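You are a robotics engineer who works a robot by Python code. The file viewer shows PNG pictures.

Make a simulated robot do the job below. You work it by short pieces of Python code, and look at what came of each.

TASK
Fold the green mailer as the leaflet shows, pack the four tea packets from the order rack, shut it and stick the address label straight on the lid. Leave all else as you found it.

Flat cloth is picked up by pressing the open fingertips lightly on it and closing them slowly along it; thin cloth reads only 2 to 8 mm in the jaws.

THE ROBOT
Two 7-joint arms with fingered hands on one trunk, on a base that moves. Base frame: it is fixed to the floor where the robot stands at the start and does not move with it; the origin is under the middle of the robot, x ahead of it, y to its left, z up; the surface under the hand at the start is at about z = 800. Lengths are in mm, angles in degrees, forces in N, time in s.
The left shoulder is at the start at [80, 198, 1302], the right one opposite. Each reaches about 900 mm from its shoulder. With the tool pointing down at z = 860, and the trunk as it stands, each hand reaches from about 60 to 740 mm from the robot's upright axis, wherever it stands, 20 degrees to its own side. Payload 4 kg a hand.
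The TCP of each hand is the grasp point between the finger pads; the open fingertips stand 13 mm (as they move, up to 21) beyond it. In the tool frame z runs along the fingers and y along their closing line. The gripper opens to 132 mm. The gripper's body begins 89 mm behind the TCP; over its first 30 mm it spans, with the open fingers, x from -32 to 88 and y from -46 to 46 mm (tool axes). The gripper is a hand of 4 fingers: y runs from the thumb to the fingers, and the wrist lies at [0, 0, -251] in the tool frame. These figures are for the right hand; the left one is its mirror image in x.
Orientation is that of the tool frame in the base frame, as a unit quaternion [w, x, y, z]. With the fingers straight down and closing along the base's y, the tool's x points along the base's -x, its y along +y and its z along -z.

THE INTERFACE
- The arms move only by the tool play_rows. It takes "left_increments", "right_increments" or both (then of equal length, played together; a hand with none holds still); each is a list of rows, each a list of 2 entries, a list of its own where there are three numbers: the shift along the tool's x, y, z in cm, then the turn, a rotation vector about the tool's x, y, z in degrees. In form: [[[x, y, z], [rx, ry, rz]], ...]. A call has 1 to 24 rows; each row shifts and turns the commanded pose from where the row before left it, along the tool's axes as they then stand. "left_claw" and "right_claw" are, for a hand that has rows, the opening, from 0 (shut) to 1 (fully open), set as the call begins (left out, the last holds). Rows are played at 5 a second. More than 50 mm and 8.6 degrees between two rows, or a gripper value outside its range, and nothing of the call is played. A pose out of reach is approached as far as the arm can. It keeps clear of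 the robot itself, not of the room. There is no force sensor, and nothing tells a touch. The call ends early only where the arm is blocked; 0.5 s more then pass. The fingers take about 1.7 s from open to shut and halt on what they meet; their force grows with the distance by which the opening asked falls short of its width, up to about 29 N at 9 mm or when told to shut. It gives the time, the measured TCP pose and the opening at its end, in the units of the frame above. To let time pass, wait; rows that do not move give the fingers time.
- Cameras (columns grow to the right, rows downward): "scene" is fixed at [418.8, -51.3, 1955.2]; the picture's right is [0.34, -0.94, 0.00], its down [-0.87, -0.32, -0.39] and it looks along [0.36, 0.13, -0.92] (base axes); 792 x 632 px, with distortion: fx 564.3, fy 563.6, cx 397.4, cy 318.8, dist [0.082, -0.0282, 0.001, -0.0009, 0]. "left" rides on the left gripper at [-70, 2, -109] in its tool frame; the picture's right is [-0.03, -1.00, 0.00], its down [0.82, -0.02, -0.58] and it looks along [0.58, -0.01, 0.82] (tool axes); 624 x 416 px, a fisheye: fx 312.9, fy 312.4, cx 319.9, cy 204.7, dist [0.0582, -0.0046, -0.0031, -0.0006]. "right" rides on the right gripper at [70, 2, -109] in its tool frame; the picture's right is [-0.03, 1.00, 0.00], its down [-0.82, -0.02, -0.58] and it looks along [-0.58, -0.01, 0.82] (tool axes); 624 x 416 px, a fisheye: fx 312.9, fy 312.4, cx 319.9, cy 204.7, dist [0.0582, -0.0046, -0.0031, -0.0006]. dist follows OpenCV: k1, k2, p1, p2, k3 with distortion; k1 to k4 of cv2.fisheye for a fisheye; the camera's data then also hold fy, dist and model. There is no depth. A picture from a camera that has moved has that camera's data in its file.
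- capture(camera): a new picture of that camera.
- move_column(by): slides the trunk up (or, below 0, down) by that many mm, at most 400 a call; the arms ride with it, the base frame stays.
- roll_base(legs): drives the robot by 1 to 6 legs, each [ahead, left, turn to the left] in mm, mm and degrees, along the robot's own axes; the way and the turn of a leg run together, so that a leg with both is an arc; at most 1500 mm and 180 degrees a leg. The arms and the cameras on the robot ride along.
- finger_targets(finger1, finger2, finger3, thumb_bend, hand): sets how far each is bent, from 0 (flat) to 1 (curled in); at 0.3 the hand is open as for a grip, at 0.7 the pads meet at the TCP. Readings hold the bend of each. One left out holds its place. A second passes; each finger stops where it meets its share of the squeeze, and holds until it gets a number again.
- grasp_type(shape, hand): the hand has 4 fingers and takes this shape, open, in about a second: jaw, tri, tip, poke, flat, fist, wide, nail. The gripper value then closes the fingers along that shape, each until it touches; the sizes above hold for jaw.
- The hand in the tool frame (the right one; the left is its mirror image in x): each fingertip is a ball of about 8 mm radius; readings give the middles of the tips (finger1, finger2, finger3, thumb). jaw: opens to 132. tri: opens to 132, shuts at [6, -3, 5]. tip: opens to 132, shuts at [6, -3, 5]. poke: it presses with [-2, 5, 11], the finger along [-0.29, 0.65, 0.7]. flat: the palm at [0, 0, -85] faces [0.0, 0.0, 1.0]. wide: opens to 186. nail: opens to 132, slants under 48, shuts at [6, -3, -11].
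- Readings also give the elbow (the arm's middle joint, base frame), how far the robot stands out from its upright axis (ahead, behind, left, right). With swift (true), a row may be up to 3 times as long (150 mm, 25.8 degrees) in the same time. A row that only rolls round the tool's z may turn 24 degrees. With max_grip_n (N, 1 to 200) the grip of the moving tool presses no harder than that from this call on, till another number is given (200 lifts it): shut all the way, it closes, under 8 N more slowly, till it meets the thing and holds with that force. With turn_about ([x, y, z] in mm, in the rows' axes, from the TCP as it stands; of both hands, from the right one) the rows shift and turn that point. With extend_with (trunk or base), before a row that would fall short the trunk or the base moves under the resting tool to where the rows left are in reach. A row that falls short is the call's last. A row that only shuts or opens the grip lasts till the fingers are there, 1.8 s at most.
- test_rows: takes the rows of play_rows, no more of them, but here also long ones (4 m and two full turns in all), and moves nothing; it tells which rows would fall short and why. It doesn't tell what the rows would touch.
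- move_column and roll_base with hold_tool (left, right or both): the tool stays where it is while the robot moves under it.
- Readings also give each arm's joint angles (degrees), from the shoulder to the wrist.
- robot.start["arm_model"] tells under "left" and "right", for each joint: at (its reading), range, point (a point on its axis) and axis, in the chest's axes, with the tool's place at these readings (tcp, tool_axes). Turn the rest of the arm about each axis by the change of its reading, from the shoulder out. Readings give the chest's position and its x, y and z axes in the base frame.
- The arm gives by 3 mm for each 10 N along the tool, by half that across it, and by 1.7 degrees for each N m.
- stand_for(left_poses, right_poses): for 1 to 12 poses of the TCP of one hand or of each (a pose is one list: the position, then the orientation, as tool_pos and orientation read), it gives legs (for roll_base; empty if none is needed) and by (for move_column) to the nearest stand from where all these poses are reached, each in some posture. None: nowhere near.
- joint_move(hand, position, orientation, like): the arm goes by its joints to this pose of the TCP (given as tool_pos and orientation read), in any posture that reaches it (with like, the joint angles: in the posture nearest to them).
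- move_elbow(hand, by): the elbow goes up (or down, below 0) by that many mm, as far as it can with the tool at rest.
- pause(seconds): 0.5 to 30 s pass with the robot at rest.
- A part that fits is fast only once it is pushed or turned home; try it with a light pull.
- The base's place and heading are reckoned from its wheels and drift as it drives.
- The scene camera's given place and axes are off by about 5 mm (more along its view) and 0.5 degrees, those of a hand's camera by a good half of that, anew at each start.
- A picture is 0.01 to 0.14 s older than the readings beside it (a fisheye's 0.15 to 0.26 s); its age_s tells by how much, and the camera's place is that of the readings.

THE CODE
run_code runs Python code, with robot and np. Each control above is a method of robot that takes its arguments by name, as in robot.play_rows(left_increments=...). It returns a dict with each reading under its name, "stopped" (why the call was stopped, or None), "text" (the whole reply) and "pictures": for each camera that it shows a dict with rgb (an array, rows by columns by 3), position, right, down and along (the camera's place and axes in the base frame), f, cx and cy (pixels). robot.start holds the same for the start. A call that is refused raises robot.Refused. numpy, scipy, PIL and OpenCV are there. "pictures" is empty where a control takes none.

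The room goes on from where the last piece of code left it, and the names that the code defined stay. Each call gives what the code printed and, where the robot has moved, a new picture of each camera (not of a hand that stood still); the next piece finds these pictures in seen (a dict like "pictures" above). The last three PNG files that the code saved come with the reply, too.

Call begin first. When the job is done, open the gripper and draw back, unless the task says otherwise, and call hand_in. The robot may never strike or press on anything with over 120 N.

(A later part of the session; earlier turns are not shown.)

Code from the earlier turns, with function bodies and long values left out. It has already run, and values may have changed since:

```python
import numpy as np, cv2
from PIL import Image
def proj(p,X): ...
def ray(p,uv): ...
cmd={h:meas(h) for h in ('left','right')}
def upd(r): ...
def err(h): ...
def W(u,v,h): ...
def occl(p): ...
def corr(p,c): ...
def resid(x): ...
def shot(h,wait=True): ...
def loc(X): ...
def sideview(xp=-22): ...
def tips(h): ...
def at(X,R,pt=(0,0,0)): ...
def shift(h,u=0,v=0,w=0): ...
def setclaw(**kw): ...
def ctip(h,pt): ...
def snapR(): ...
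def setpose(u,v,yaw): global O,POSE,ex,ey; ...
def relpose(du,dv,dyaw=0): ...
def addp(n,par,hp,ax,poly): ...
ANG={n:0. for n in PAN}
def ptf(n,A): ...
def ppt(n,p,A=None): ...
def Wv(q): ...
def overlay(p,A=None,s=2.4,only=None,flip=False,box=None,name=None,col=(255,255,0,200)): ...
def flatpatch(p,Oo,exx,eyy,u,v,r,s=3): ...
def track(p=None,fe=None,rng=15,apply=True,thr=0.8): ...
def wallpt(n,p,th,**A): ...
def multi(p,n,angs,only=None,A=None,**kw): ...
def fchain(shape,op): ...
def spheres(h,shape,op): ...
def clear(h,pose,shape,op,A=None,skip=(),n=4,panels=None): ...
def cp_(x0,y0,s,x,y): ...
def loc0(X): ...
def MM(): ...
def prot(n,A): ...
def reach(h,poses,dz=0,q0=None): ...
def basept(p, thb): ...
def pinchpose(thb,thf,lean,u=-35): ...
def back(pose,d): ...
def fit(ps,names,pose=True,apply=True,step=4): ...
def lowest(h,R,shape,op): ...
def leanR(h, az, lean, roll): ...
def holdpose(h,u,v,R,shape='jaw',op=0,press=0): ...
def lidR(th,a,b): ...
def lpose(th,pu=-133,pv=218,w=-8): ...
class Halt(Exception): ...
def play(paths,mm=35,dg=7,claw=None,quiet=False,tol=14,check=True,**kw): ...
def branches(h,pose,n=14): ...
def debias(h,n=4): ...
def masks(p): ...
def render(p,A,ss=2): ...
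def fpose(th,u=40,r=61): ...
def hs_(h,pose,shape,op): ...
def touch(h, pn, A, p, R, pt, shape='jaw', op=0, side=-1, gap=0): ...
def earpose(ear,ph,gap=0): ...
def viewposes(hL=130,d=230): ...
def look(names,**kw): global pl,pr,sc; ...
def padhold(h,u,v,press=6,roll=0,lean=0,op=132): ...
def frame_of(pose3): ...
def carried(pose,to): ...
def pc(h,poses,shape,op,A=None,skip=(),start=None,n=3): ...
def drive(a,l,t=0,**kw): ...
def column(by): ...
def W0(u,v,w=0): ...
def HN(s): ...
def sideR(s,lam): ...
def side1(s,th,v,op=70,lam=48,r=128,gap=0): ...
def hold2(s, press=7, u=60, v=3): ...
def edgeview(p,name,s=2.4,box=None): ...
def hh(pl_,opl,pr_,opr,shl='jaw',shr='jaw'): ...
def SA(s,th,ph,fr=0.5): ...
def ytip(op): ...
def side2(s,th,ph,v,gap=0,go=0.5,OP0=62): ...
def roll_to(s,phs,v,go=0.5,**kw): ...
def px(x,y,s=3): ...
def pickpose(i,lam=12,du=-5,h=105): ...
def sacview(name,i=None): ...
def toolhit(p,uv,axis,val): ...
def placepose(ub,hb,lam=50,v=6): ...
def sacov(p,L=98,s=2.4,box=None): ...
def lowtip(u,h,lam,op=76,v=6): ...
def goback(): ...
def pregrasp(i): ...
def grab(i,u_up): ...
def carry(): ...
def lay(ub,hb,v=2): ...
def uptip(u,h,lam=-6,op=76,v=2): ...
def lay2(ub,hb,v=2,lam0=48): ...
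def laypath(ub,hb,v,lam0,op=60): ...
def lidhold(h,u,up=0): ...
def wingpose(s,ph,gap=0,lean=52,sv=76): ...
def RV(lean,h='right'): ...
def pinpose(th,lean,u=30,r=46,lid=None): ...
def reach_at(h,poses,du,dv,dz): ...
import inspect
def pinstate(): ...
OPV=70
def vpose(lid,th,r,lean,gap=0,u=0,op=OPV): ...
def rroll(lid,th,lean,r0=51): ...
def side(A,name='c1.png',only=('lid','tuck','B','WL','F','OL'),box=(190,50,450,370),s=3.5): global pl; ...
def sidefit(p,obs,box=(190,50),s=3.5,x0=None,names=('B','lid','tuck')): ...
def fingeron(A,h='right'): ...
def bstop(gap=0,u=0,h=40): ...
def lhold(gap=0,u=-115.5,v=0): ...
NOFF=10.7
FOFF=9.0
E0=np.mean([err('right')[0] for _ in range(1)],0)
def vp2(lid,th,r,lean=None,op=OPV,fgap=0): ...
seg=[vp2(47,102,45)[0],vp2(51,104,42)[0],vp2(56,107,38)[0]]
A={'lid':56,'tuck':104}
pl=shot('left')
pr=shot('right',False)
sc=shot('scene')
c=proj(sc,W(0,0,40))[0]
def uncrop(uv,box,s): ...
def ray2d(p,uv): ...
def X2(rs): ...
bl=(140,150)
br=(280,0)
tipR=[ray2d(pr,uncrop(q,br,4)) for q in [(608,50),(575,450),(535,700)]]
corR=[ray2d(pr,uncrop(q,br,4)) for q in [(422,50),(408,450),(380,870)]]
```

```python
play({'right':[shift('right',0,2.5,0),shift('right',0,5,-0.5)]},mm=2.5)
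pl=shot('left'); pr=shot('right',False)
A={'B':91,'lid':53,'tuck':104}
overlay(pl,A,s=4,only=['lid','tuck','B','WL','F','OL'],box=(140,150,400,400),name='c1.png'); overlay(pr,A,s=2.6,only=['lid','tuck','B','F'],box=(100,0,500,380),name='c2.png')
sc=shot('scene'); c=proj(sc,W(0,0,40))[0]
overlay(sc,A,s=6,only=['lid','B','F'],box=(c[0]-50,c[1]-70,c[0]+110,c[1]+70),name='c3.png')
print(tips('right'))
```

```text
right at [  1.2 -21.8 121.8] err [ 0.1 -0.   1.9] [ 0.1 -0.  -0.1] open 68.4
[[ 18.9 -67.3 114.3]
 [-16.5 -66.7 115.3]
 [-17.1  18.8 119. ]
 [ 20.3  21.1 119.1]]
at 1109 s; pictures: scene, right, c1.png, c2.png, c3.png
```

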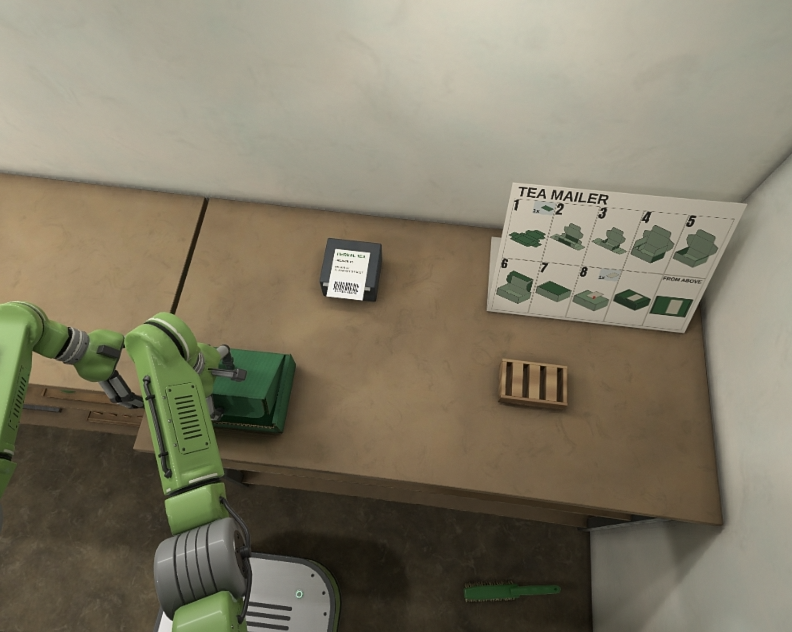

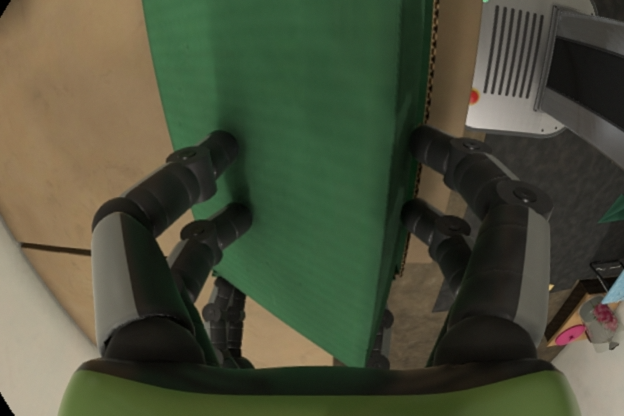

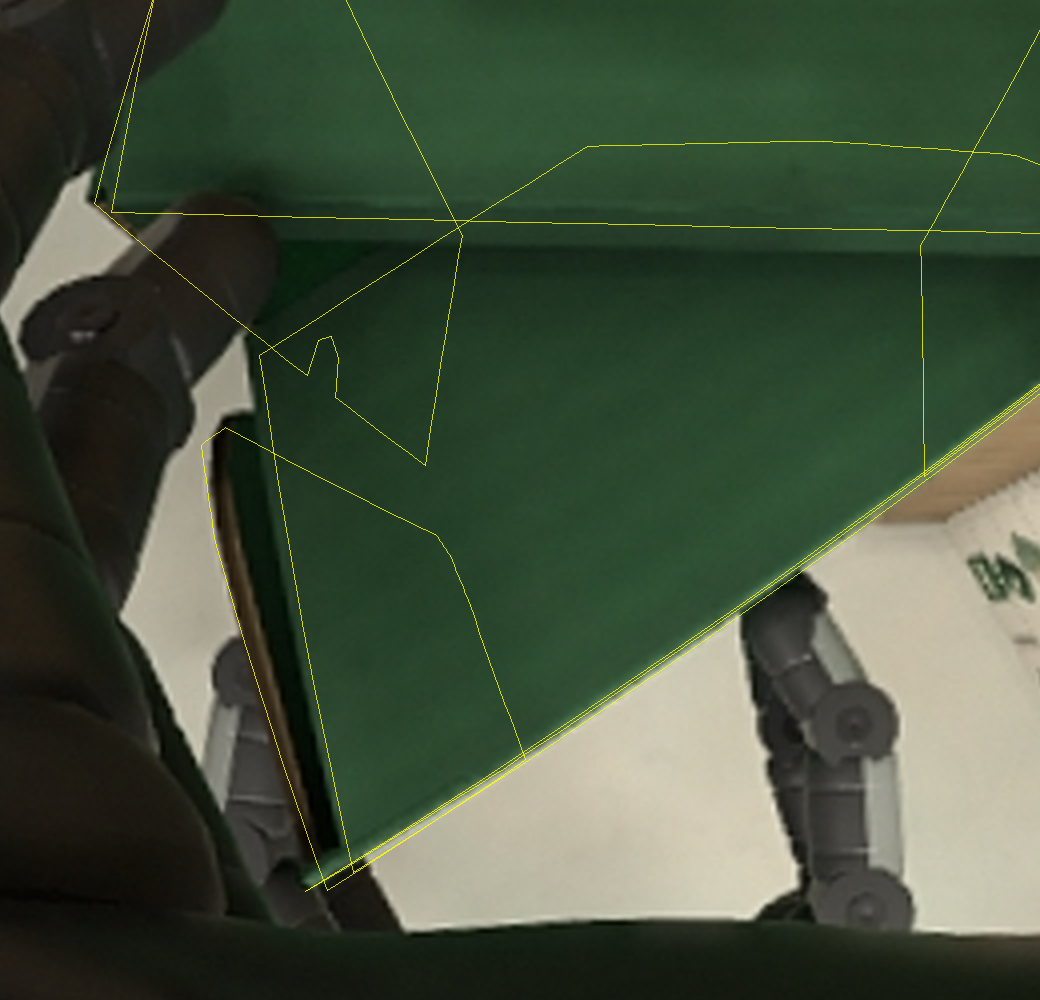

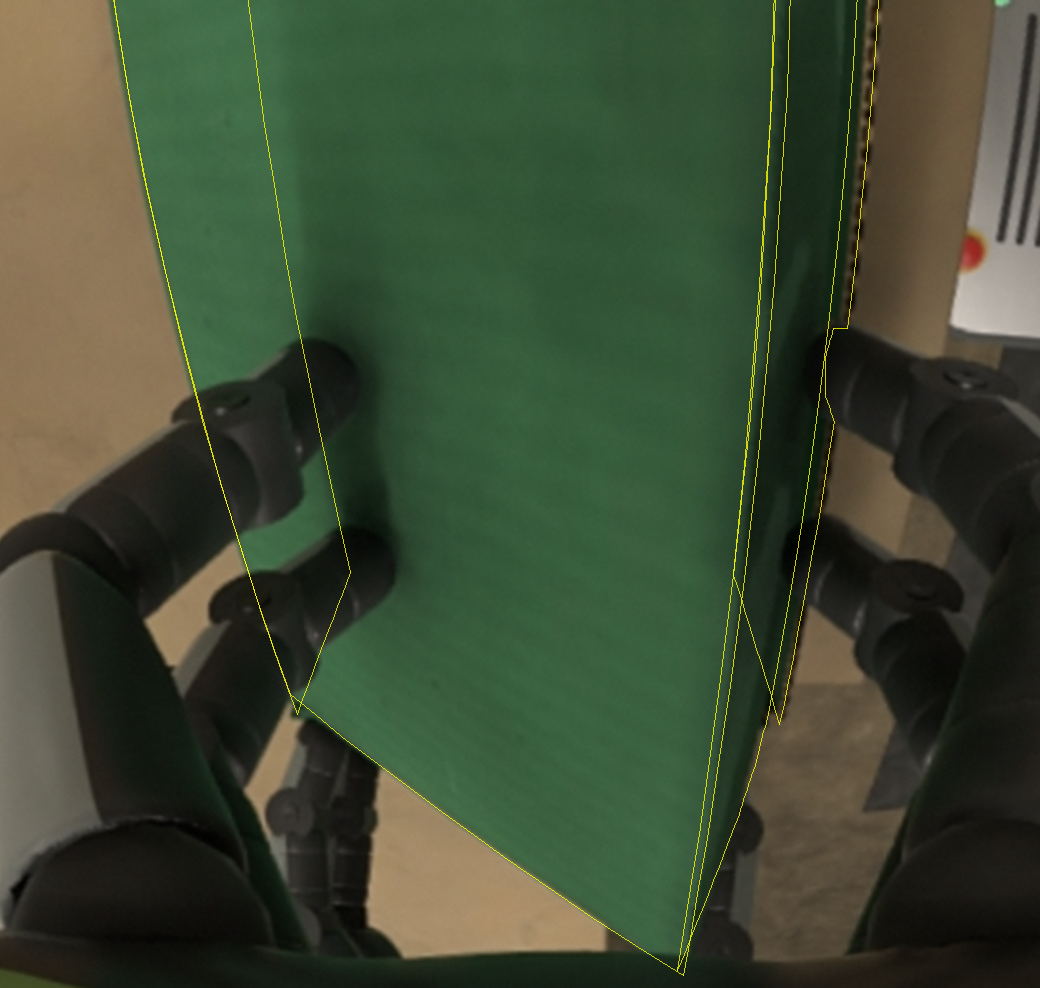

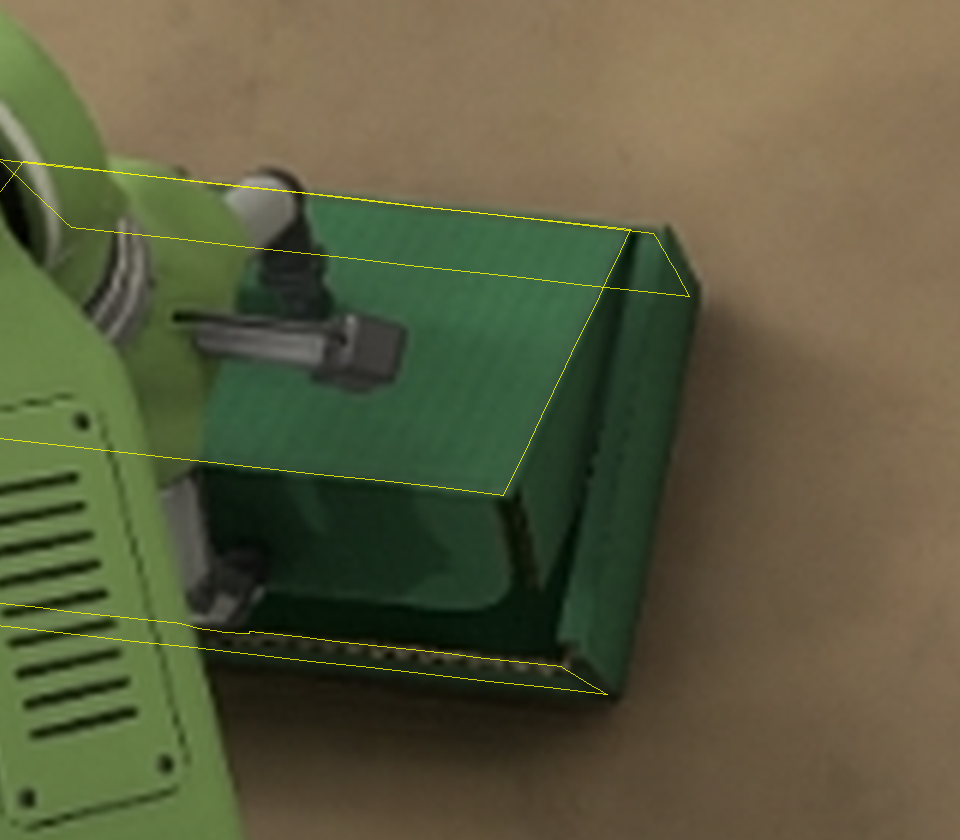

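```python
ANG.update({'B':91,'lid':53.7,'tuck':107})
Hh=np.array([70.1,72.4])
def r2(p,a,c=Hh):
    a=np.radians(a); d=np.array(p)-c; return c+np.array([d[0]*np.cos(a)-d[1]*np.sin(a),d[0]*np.sin(a)+d[1]*np.cos(a)])
def cmdtips(op=OPV):
    P,R=cmd['right']; return [np.array(loc(P+R@np.array([0,s*ytip(op),5.]))[1:]) for s in (1,-1)]
n0,f0=cmdtips(); print(n0,f0)
tdir=np.array([np.sin(np.radians(161.7)),-np.cos(np.radians(161.7))])  # up along the tuck
def swing(a,up,out=0):
    n=r2(n0+tdir*up+np.array([-out,0]),a); fl=r2(f0,a); ld=r2(Hh+np.array([-np.sin(np.radians(54.7)),np.cos(np.radians(54.7))]),a)-Hh
    d=2*ytip(OPV); w=fl-n; b=w@ld; k=-b-np.sqrt(b*b-(w@w-d*d)); f=fl+ld*k
    lean=np.degrees(np.arctan2(f[1]-n[1],f[0]-n[0]))
    return at(W(0,n[0],n[1]),RV(lean),(0,ytip(OPV),5)),n.round(1),f.round(1),round(lean,1)
for k in [(0,0),(5,2.5),(10,5,1),(15,8,2)]: print(swing(*k)[1:])
play({'right':[swing(5,2.5)[0],swing(10,5,1)[0]]},mm=4,dg=1.5)
pr=shot('right'); overlay(pr,{'lid':63.7,'tuck':105},s=2.6,only=['lid','tuck','B','F'],box=(100,0,500,380),name='c2.png')
sc=shot('scene'); Image.fromarray(sc['rgb']).crop((int(c[0]-50),int(c[1]-70),int(c[0]+110),int(c[1]+70))).resize((960,840),Image.LANCZOS).save('c3.png')
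print(tips('right'))
```

```text
[-64.5 113. ] [ 21.4 116.8]
(array([-64.5, 113. ]), array([ 21.4, 116.8]), np.float64(2.5))
(array([-67. , 103.5]), array([ 18.6, 111.8]), np.float64(5.5))
(array([-69.8,  93.8]), array([ 15.2, 107.3]), np.float64(9.1))
(array([-71.9,  84.2]), array([ 12.2, 102.5]), np.float64(12.2))
right at [  0.6 -28.4 108.9] err [ 0.6 -0.2  3.4] [ 0.1 -0.2 -0. ] open 71.1
[[ 16.9 -68.5  95.3]
 [-19.6 -70.   96.8]
 [-19.7  14.3 110.4]
 [ 17.4  14.7 110.1]]
at 1111 s; pictures: scene, right, c2.png, c3.png
```

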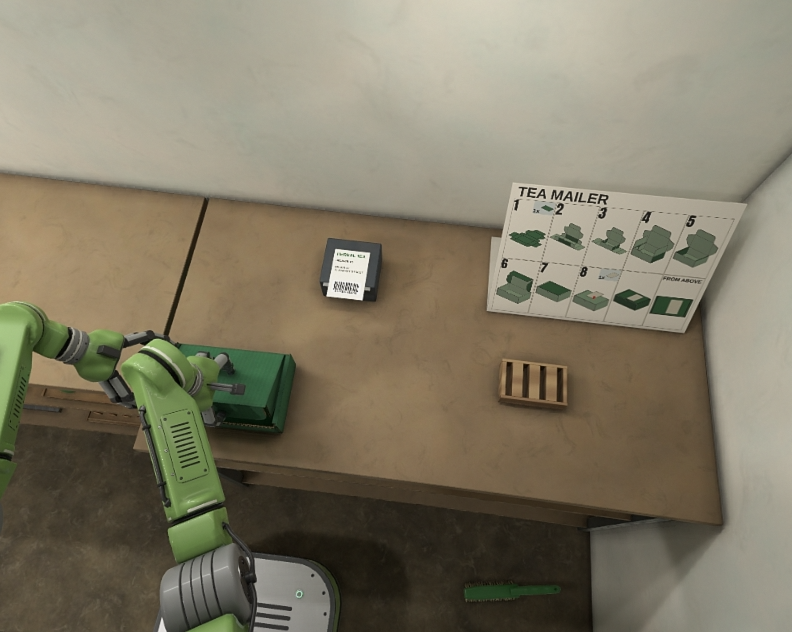

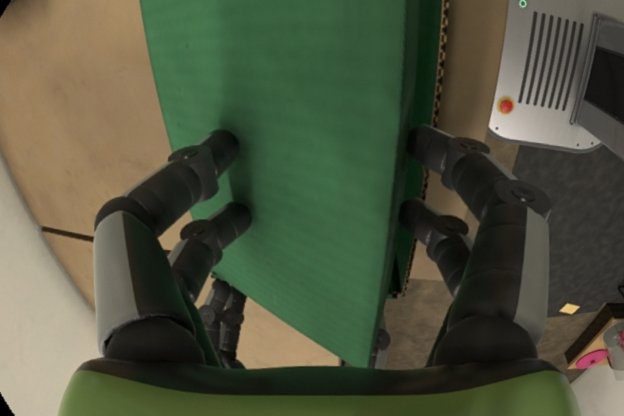

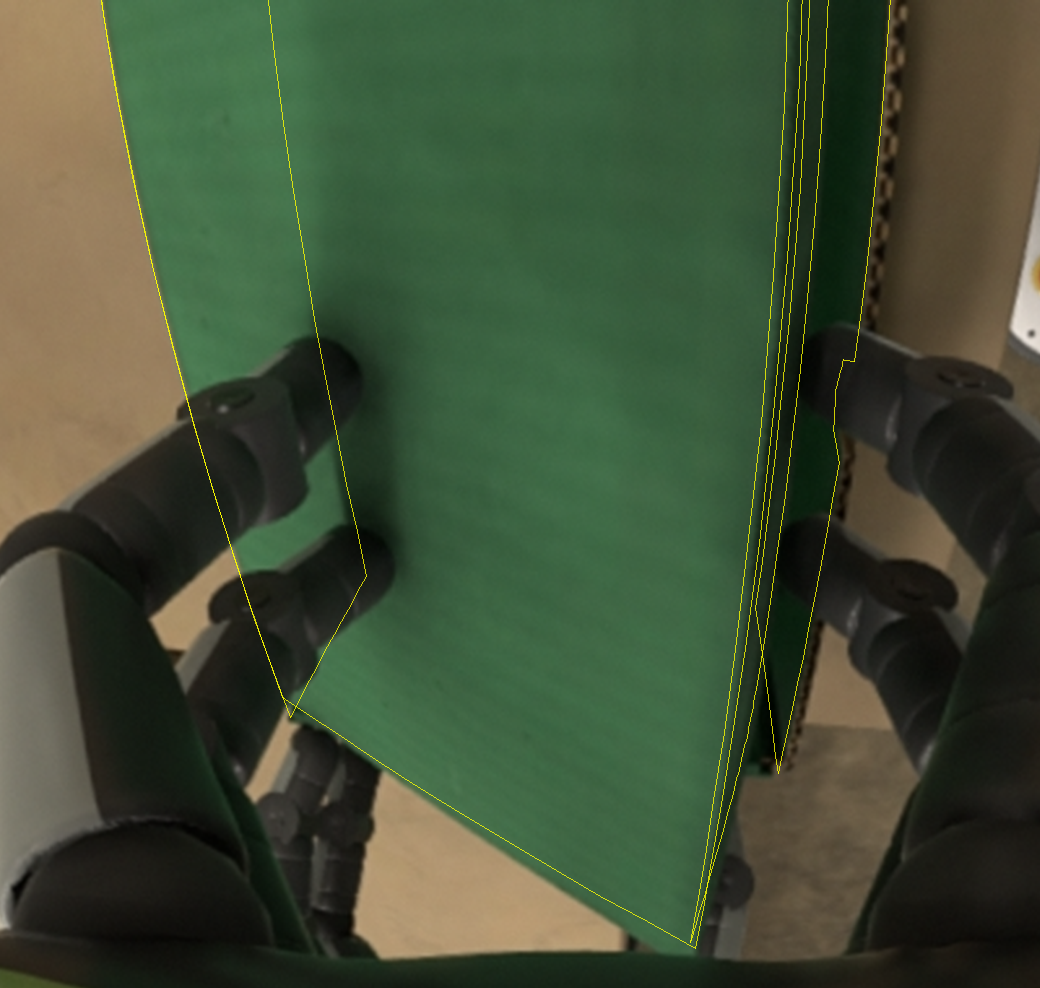

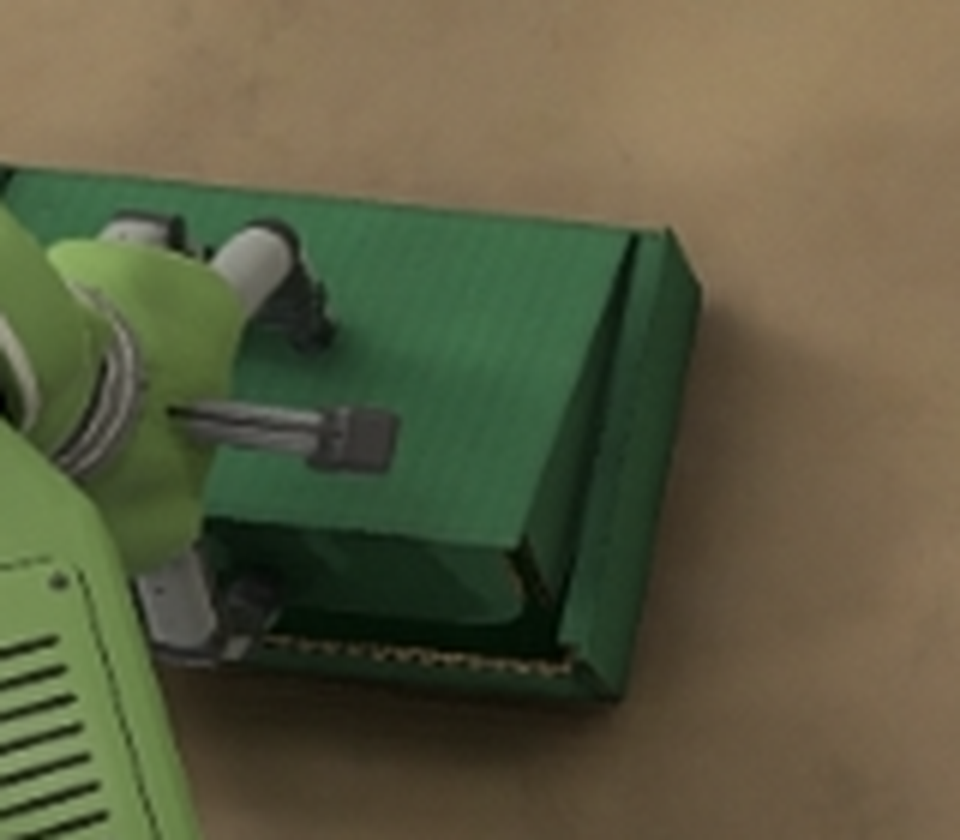

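```python
def fpose(al,s,lean,dz=-2.5):
    a=np.radians(al); f=Hh+s*np.array([-np.sin(a),np.cos(a)])+9.5*np.array([np.cos(a),np.sin(a)])+np.array([0,dz])
    p=at(W(0,f[0],f[1]),RV(lean),(0,-ytip(OPV),5)); n=loc(p[0]+p[1]@np.array([0,ytip(OPV),5.]))
    return p,f.round(1),n[1:]
KK=[(68,64.5,10),(71,66,8.3),(73,71,5),(77,80,2)]
for k in KK: print(k,fpose(*k)[1:])
play({'right':[fpose(*k)[0] for k in KK]},mm=3,dg=1.5)
pr=shot('right'); overlay(pr,{'lid':76,'tuck':92},s=2.6,only=['lid','B','F'],box=(100,0,500,380),name='c2.png')
sc=shot('scene'); Image.fromarray(sc['rgb']).crop((int(c[0]-50),int(c[1]-70),int(c[0]+110),int(c[1]+70))).resize((960,840),Image.LANCZOS).save('c3.png')
pl=shot('left',False); overlay(pl,{'lid':76,'tuck':92},s=2,only=['lid','tuck','B','WL','F','OL'],name='c1.png')
print(tips('right'))
```

```text
(68, 64.5, 10) (array([ 13.9, 102.9]), array([-70.8,  87.9]))
(71, 66, 8.3) (array([ 10.8, 100.4]), array([-74.3,  88. ]))
(73, 71, 5) (array([ 5. , 99.7]), array([-80.7,  92.2]))
(77, 80, 2) (array([-5.7, 97.2]), array([-91.7,  94.2]))
right at [ -0.8 -48.5 102.5] err [-0.7  0.4  1.9] [ 0.2 -0.  -0.1] open 65.2
[[ 16.6 -90.8  95.7]
 [-18.6 -90.1  96. ]
 [-19.   -6.2  99. ]
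 [ 18.5  -7.2  98.6]]
at 1115 s; pictures: scene, right, c2.png, c3.png, c1.png
```

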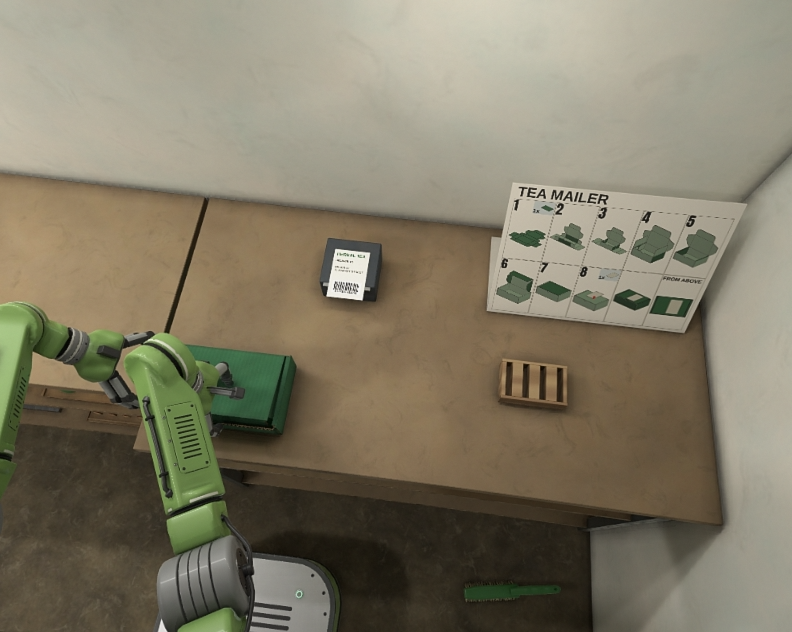

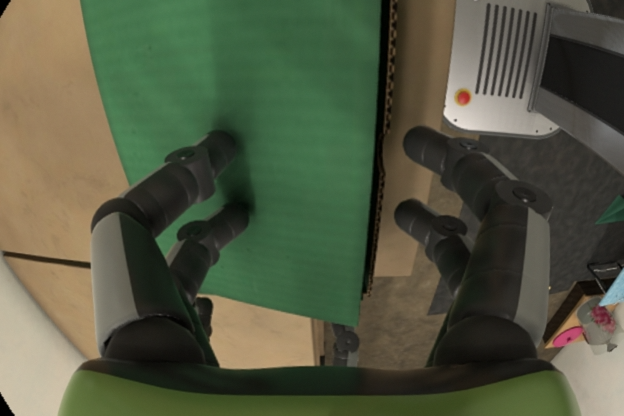

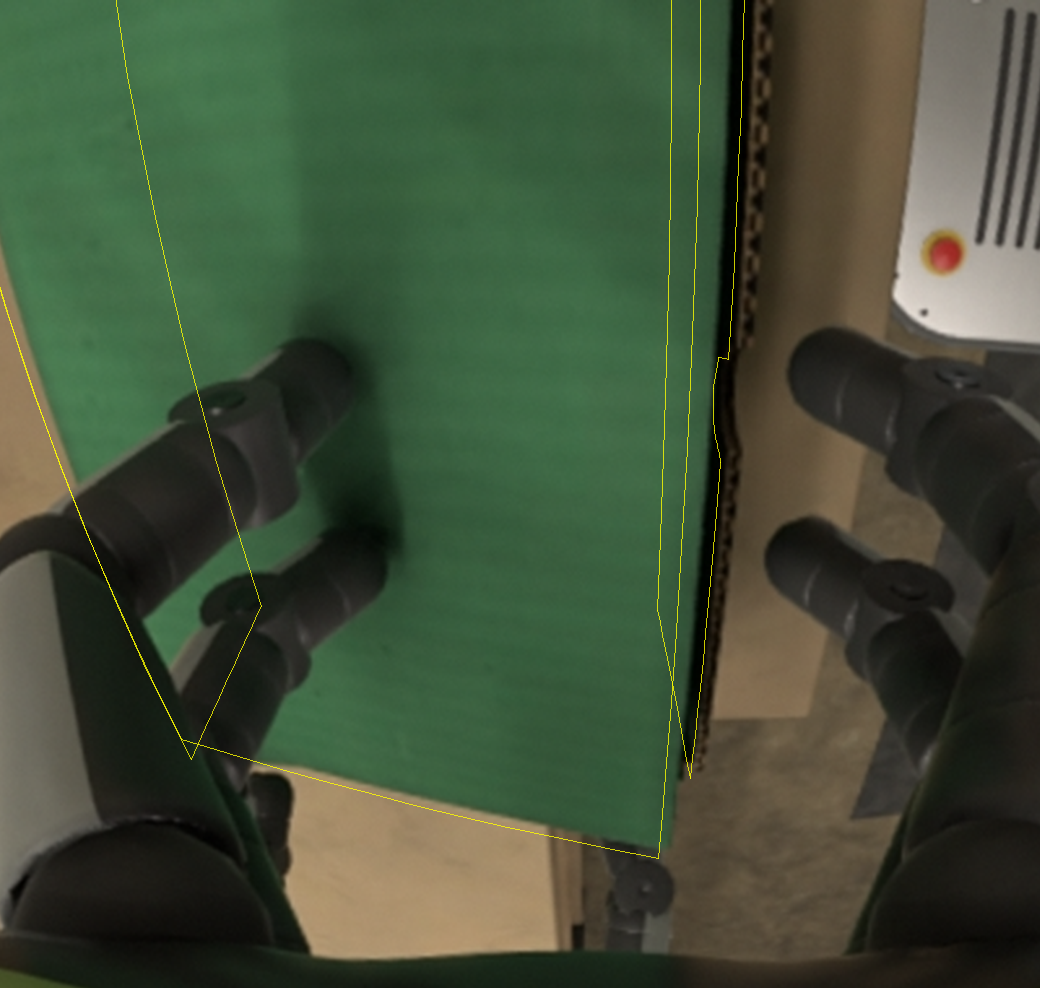

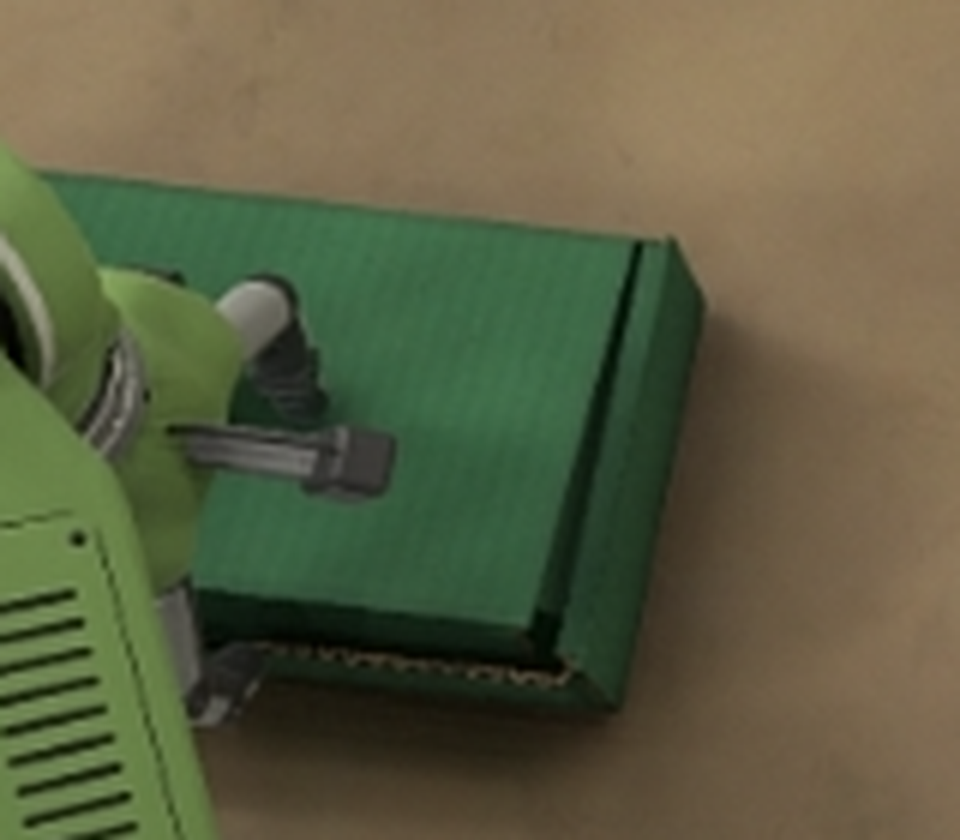

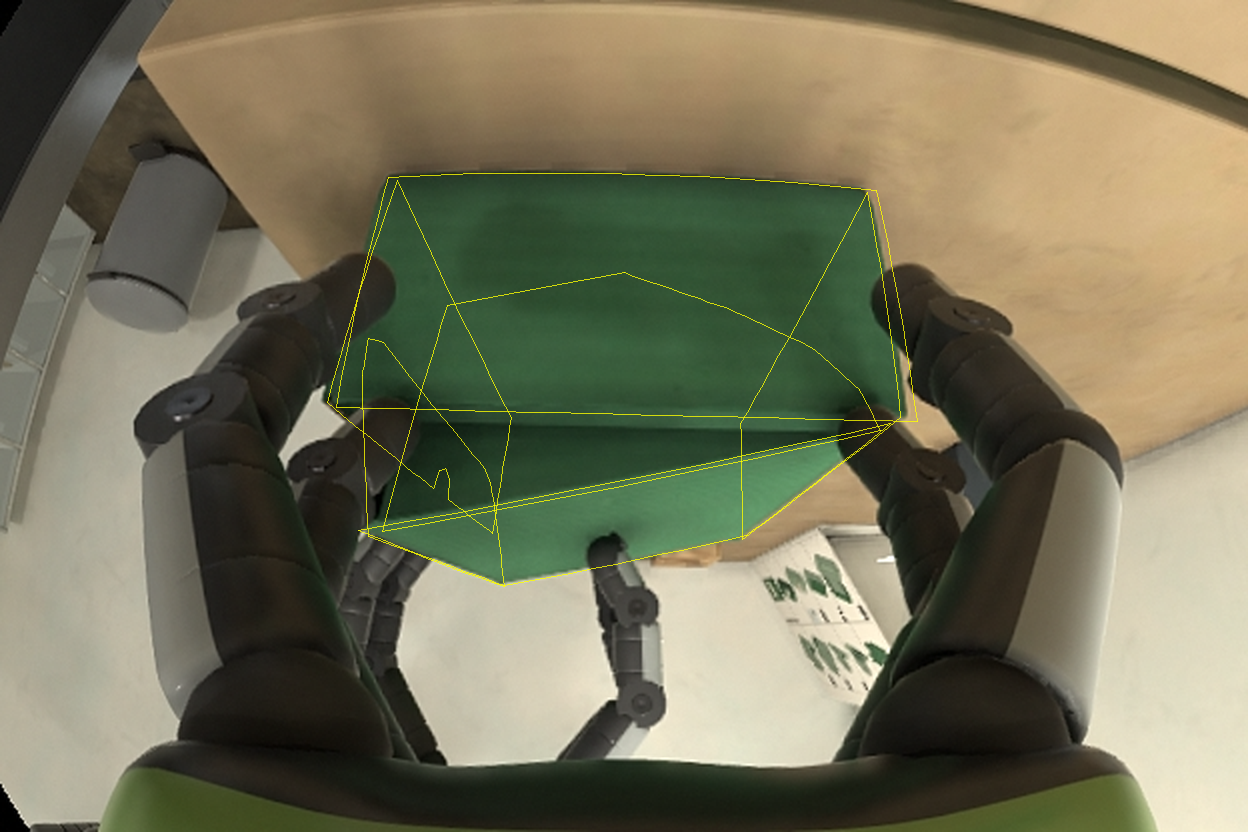

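```python
KK=[(81,80,1),(86,80,0),(90,80,0)]
play({'right':[fpose(*k)[0] for k in KK]},mm=3,dg=1.5)
print(tips('right'))
pr=shot('right'); overlay(pr,{'lid':89,'tuck':88},s=2.6,only=['lid','B','F'],box=(100,0,500,380),name='c2.png')
sc=shot('scene'); Image.fromarray(sc['rgb']).crop((int(c[0]-110),int(c[1]-70),int(c[0]+110),int(c[1]+70))).resize((1320,840),Image.LANCZOS).save('c3.png')
pl=shot('left',False); overlay(pl,{'lid':89,'tuck':88},s=2,only=['lid','B','F','OL'],name='c1.png')
```

```text
right at [ -0.5 -52.7  85.7] err [-0.5  0.1  1.3] [-0.1 -0.3  0. ] open 69.1
[[ 16.9 -94.8  80.3]
 [-18.3 -94.1  80.5]
 [-18.8  -9.6  80.2]
 [ 18.5 -11.1  80.5]]
at 1117 s; pictures: scene, right, c2.png, c3.png, c1.png
```

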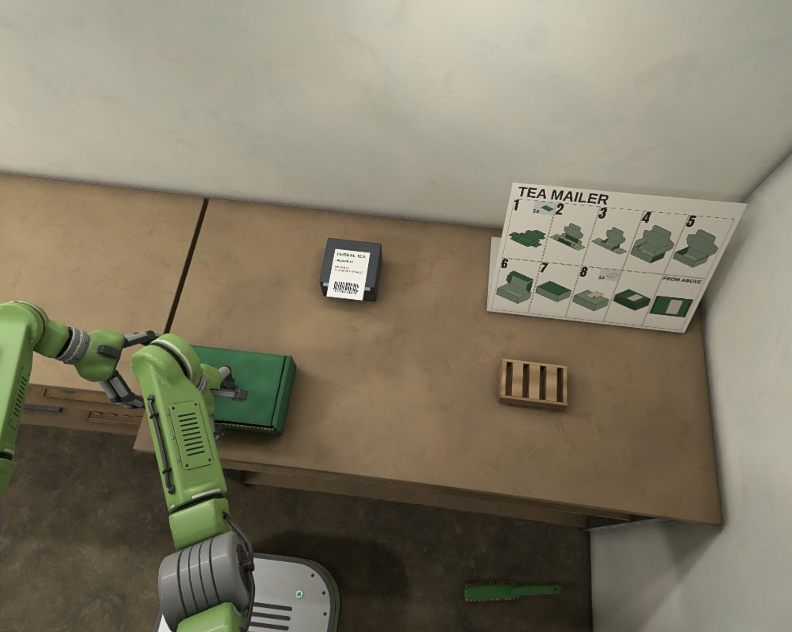

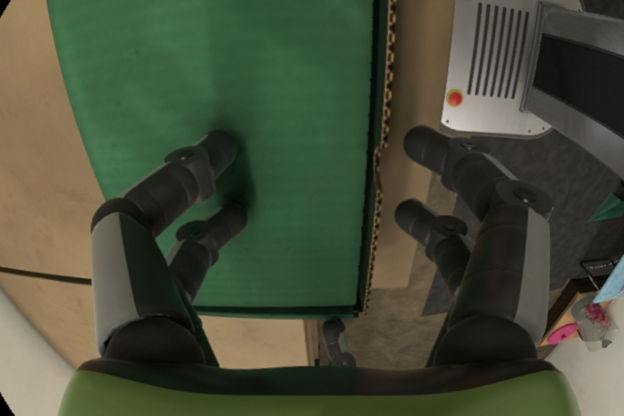

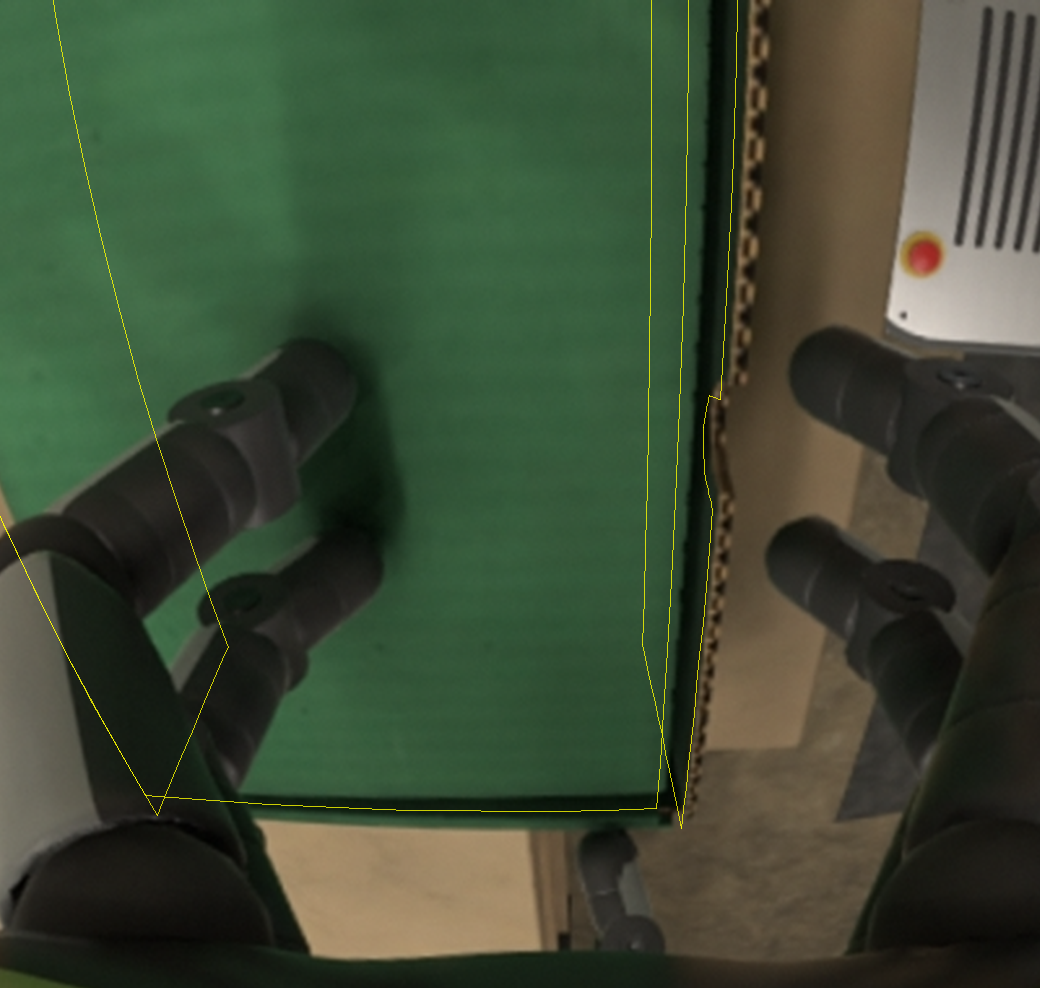

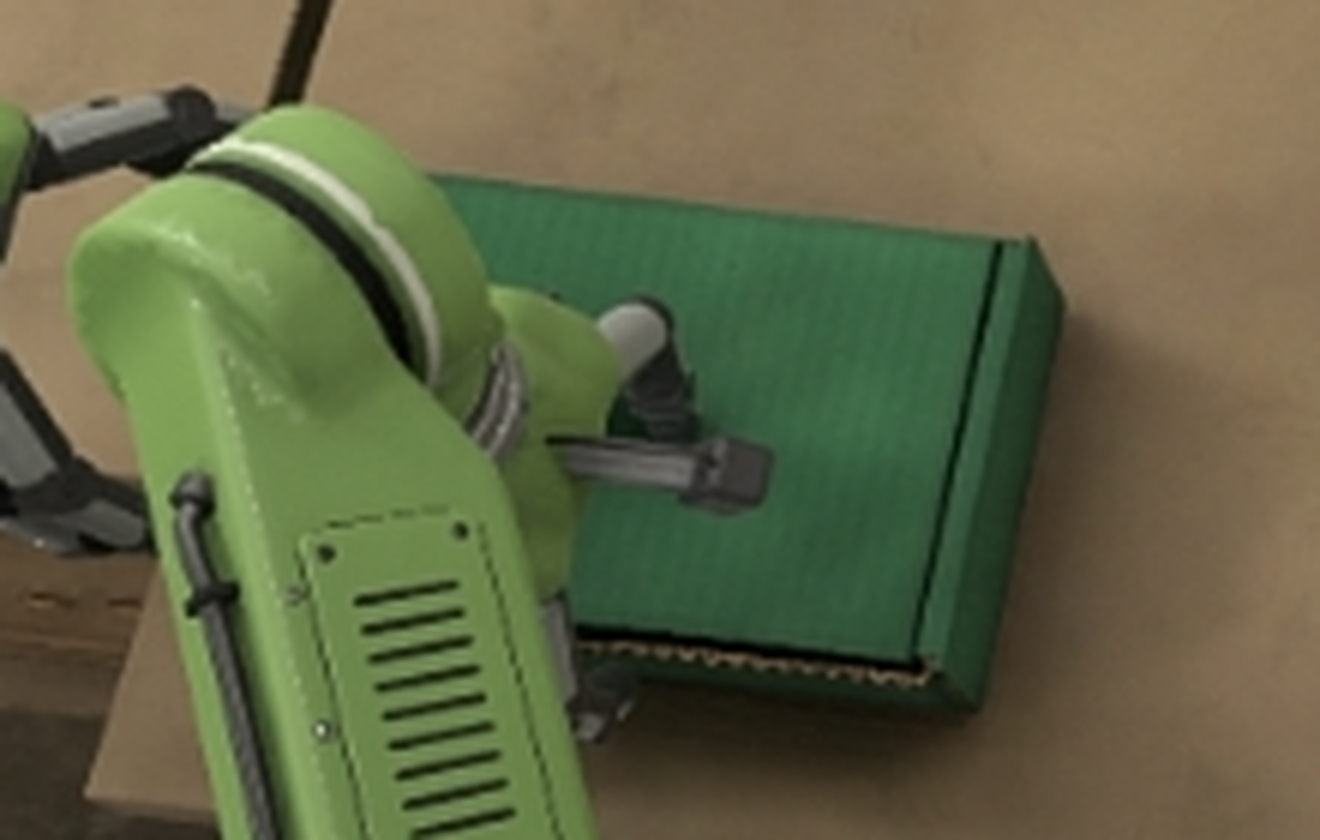

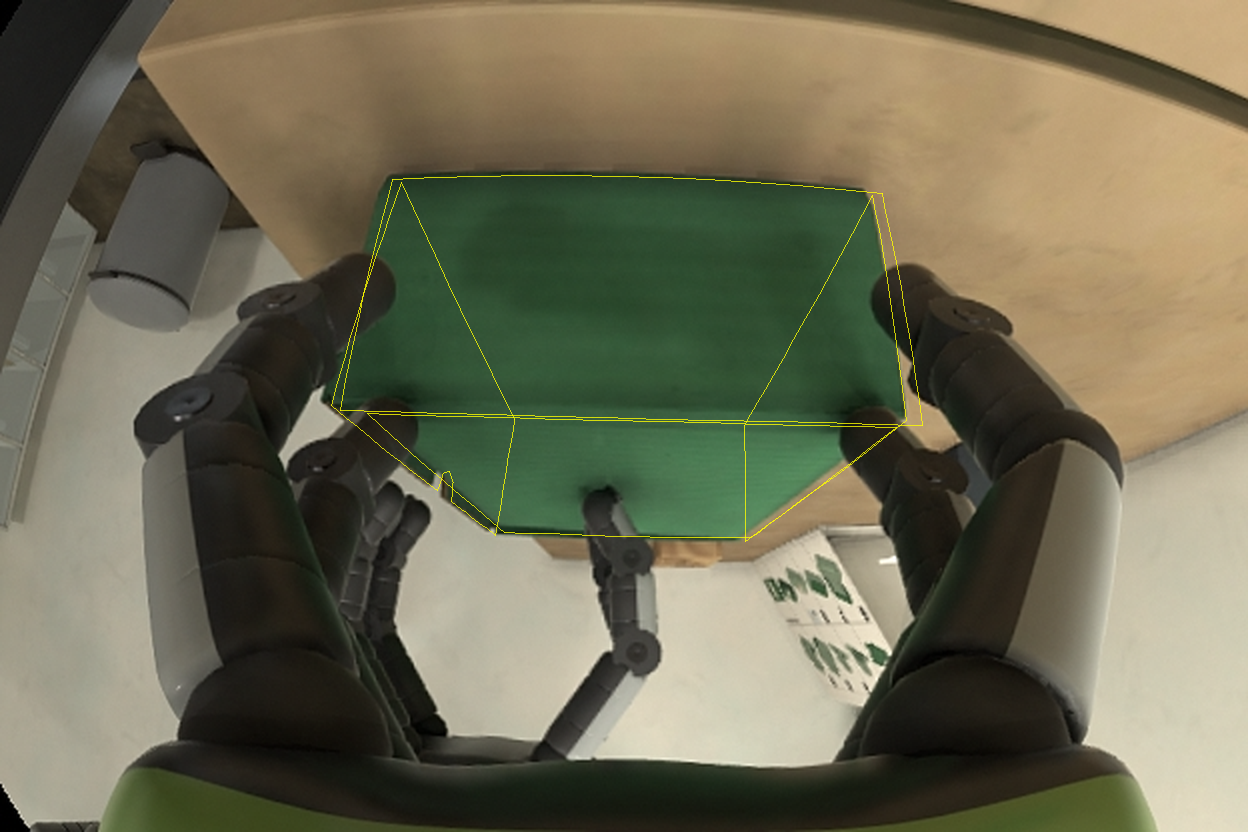

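```python
for d in (1.5,3):
    play({'right':[fpose(90,80,0,dz=-2.5-d)[0]]},mm=2,quiet=True); print(d,np.round(MM().T@err('right')[0],1),tips('right')[2:].round(1).tolist())
upd(robot.pause(seconds=1))
play({'right':[fpose(90,80,0,dz=3)[0],fpose(90,80,0,dz=12)[0]]},mm=2)
pl=shot('left'); overlay(pl,{'lid':89,'tuck':88},s=2,only=['lid','F','OL'],name='c1.png')
play({'right':[fpose(90,80,0,dz=40)[0]]},mm=5)
upd(robot.pause(seconds=2))
pl=shot('left'); overlay(pl,{'lid':89,'tuck':88},s=2,only=['lid','F','OL'],name='c2.png')
```

```text
1.5 [-0.2  1.4  3. ] [[-18.4, -8.6, 80.8], [18.9, -9.9, 80.9]]
3 [-1.9  0.2  3.7] [[-20.2, -9.7, 80.2], [17.1, -11.0, 80.0]]
right at [  0.5 -52.8 100. ] err [0.5 0.1 1.1] [-0.1 -0.1 -0.1] open 68.5
right at [ -0.4 -51.6 126.7] err [-0.3  1.3 -0.2] [-0.2 -0.   0. ] open 68.5
at 1126 s; pictures: scene, right, c1.png, c2.png
```

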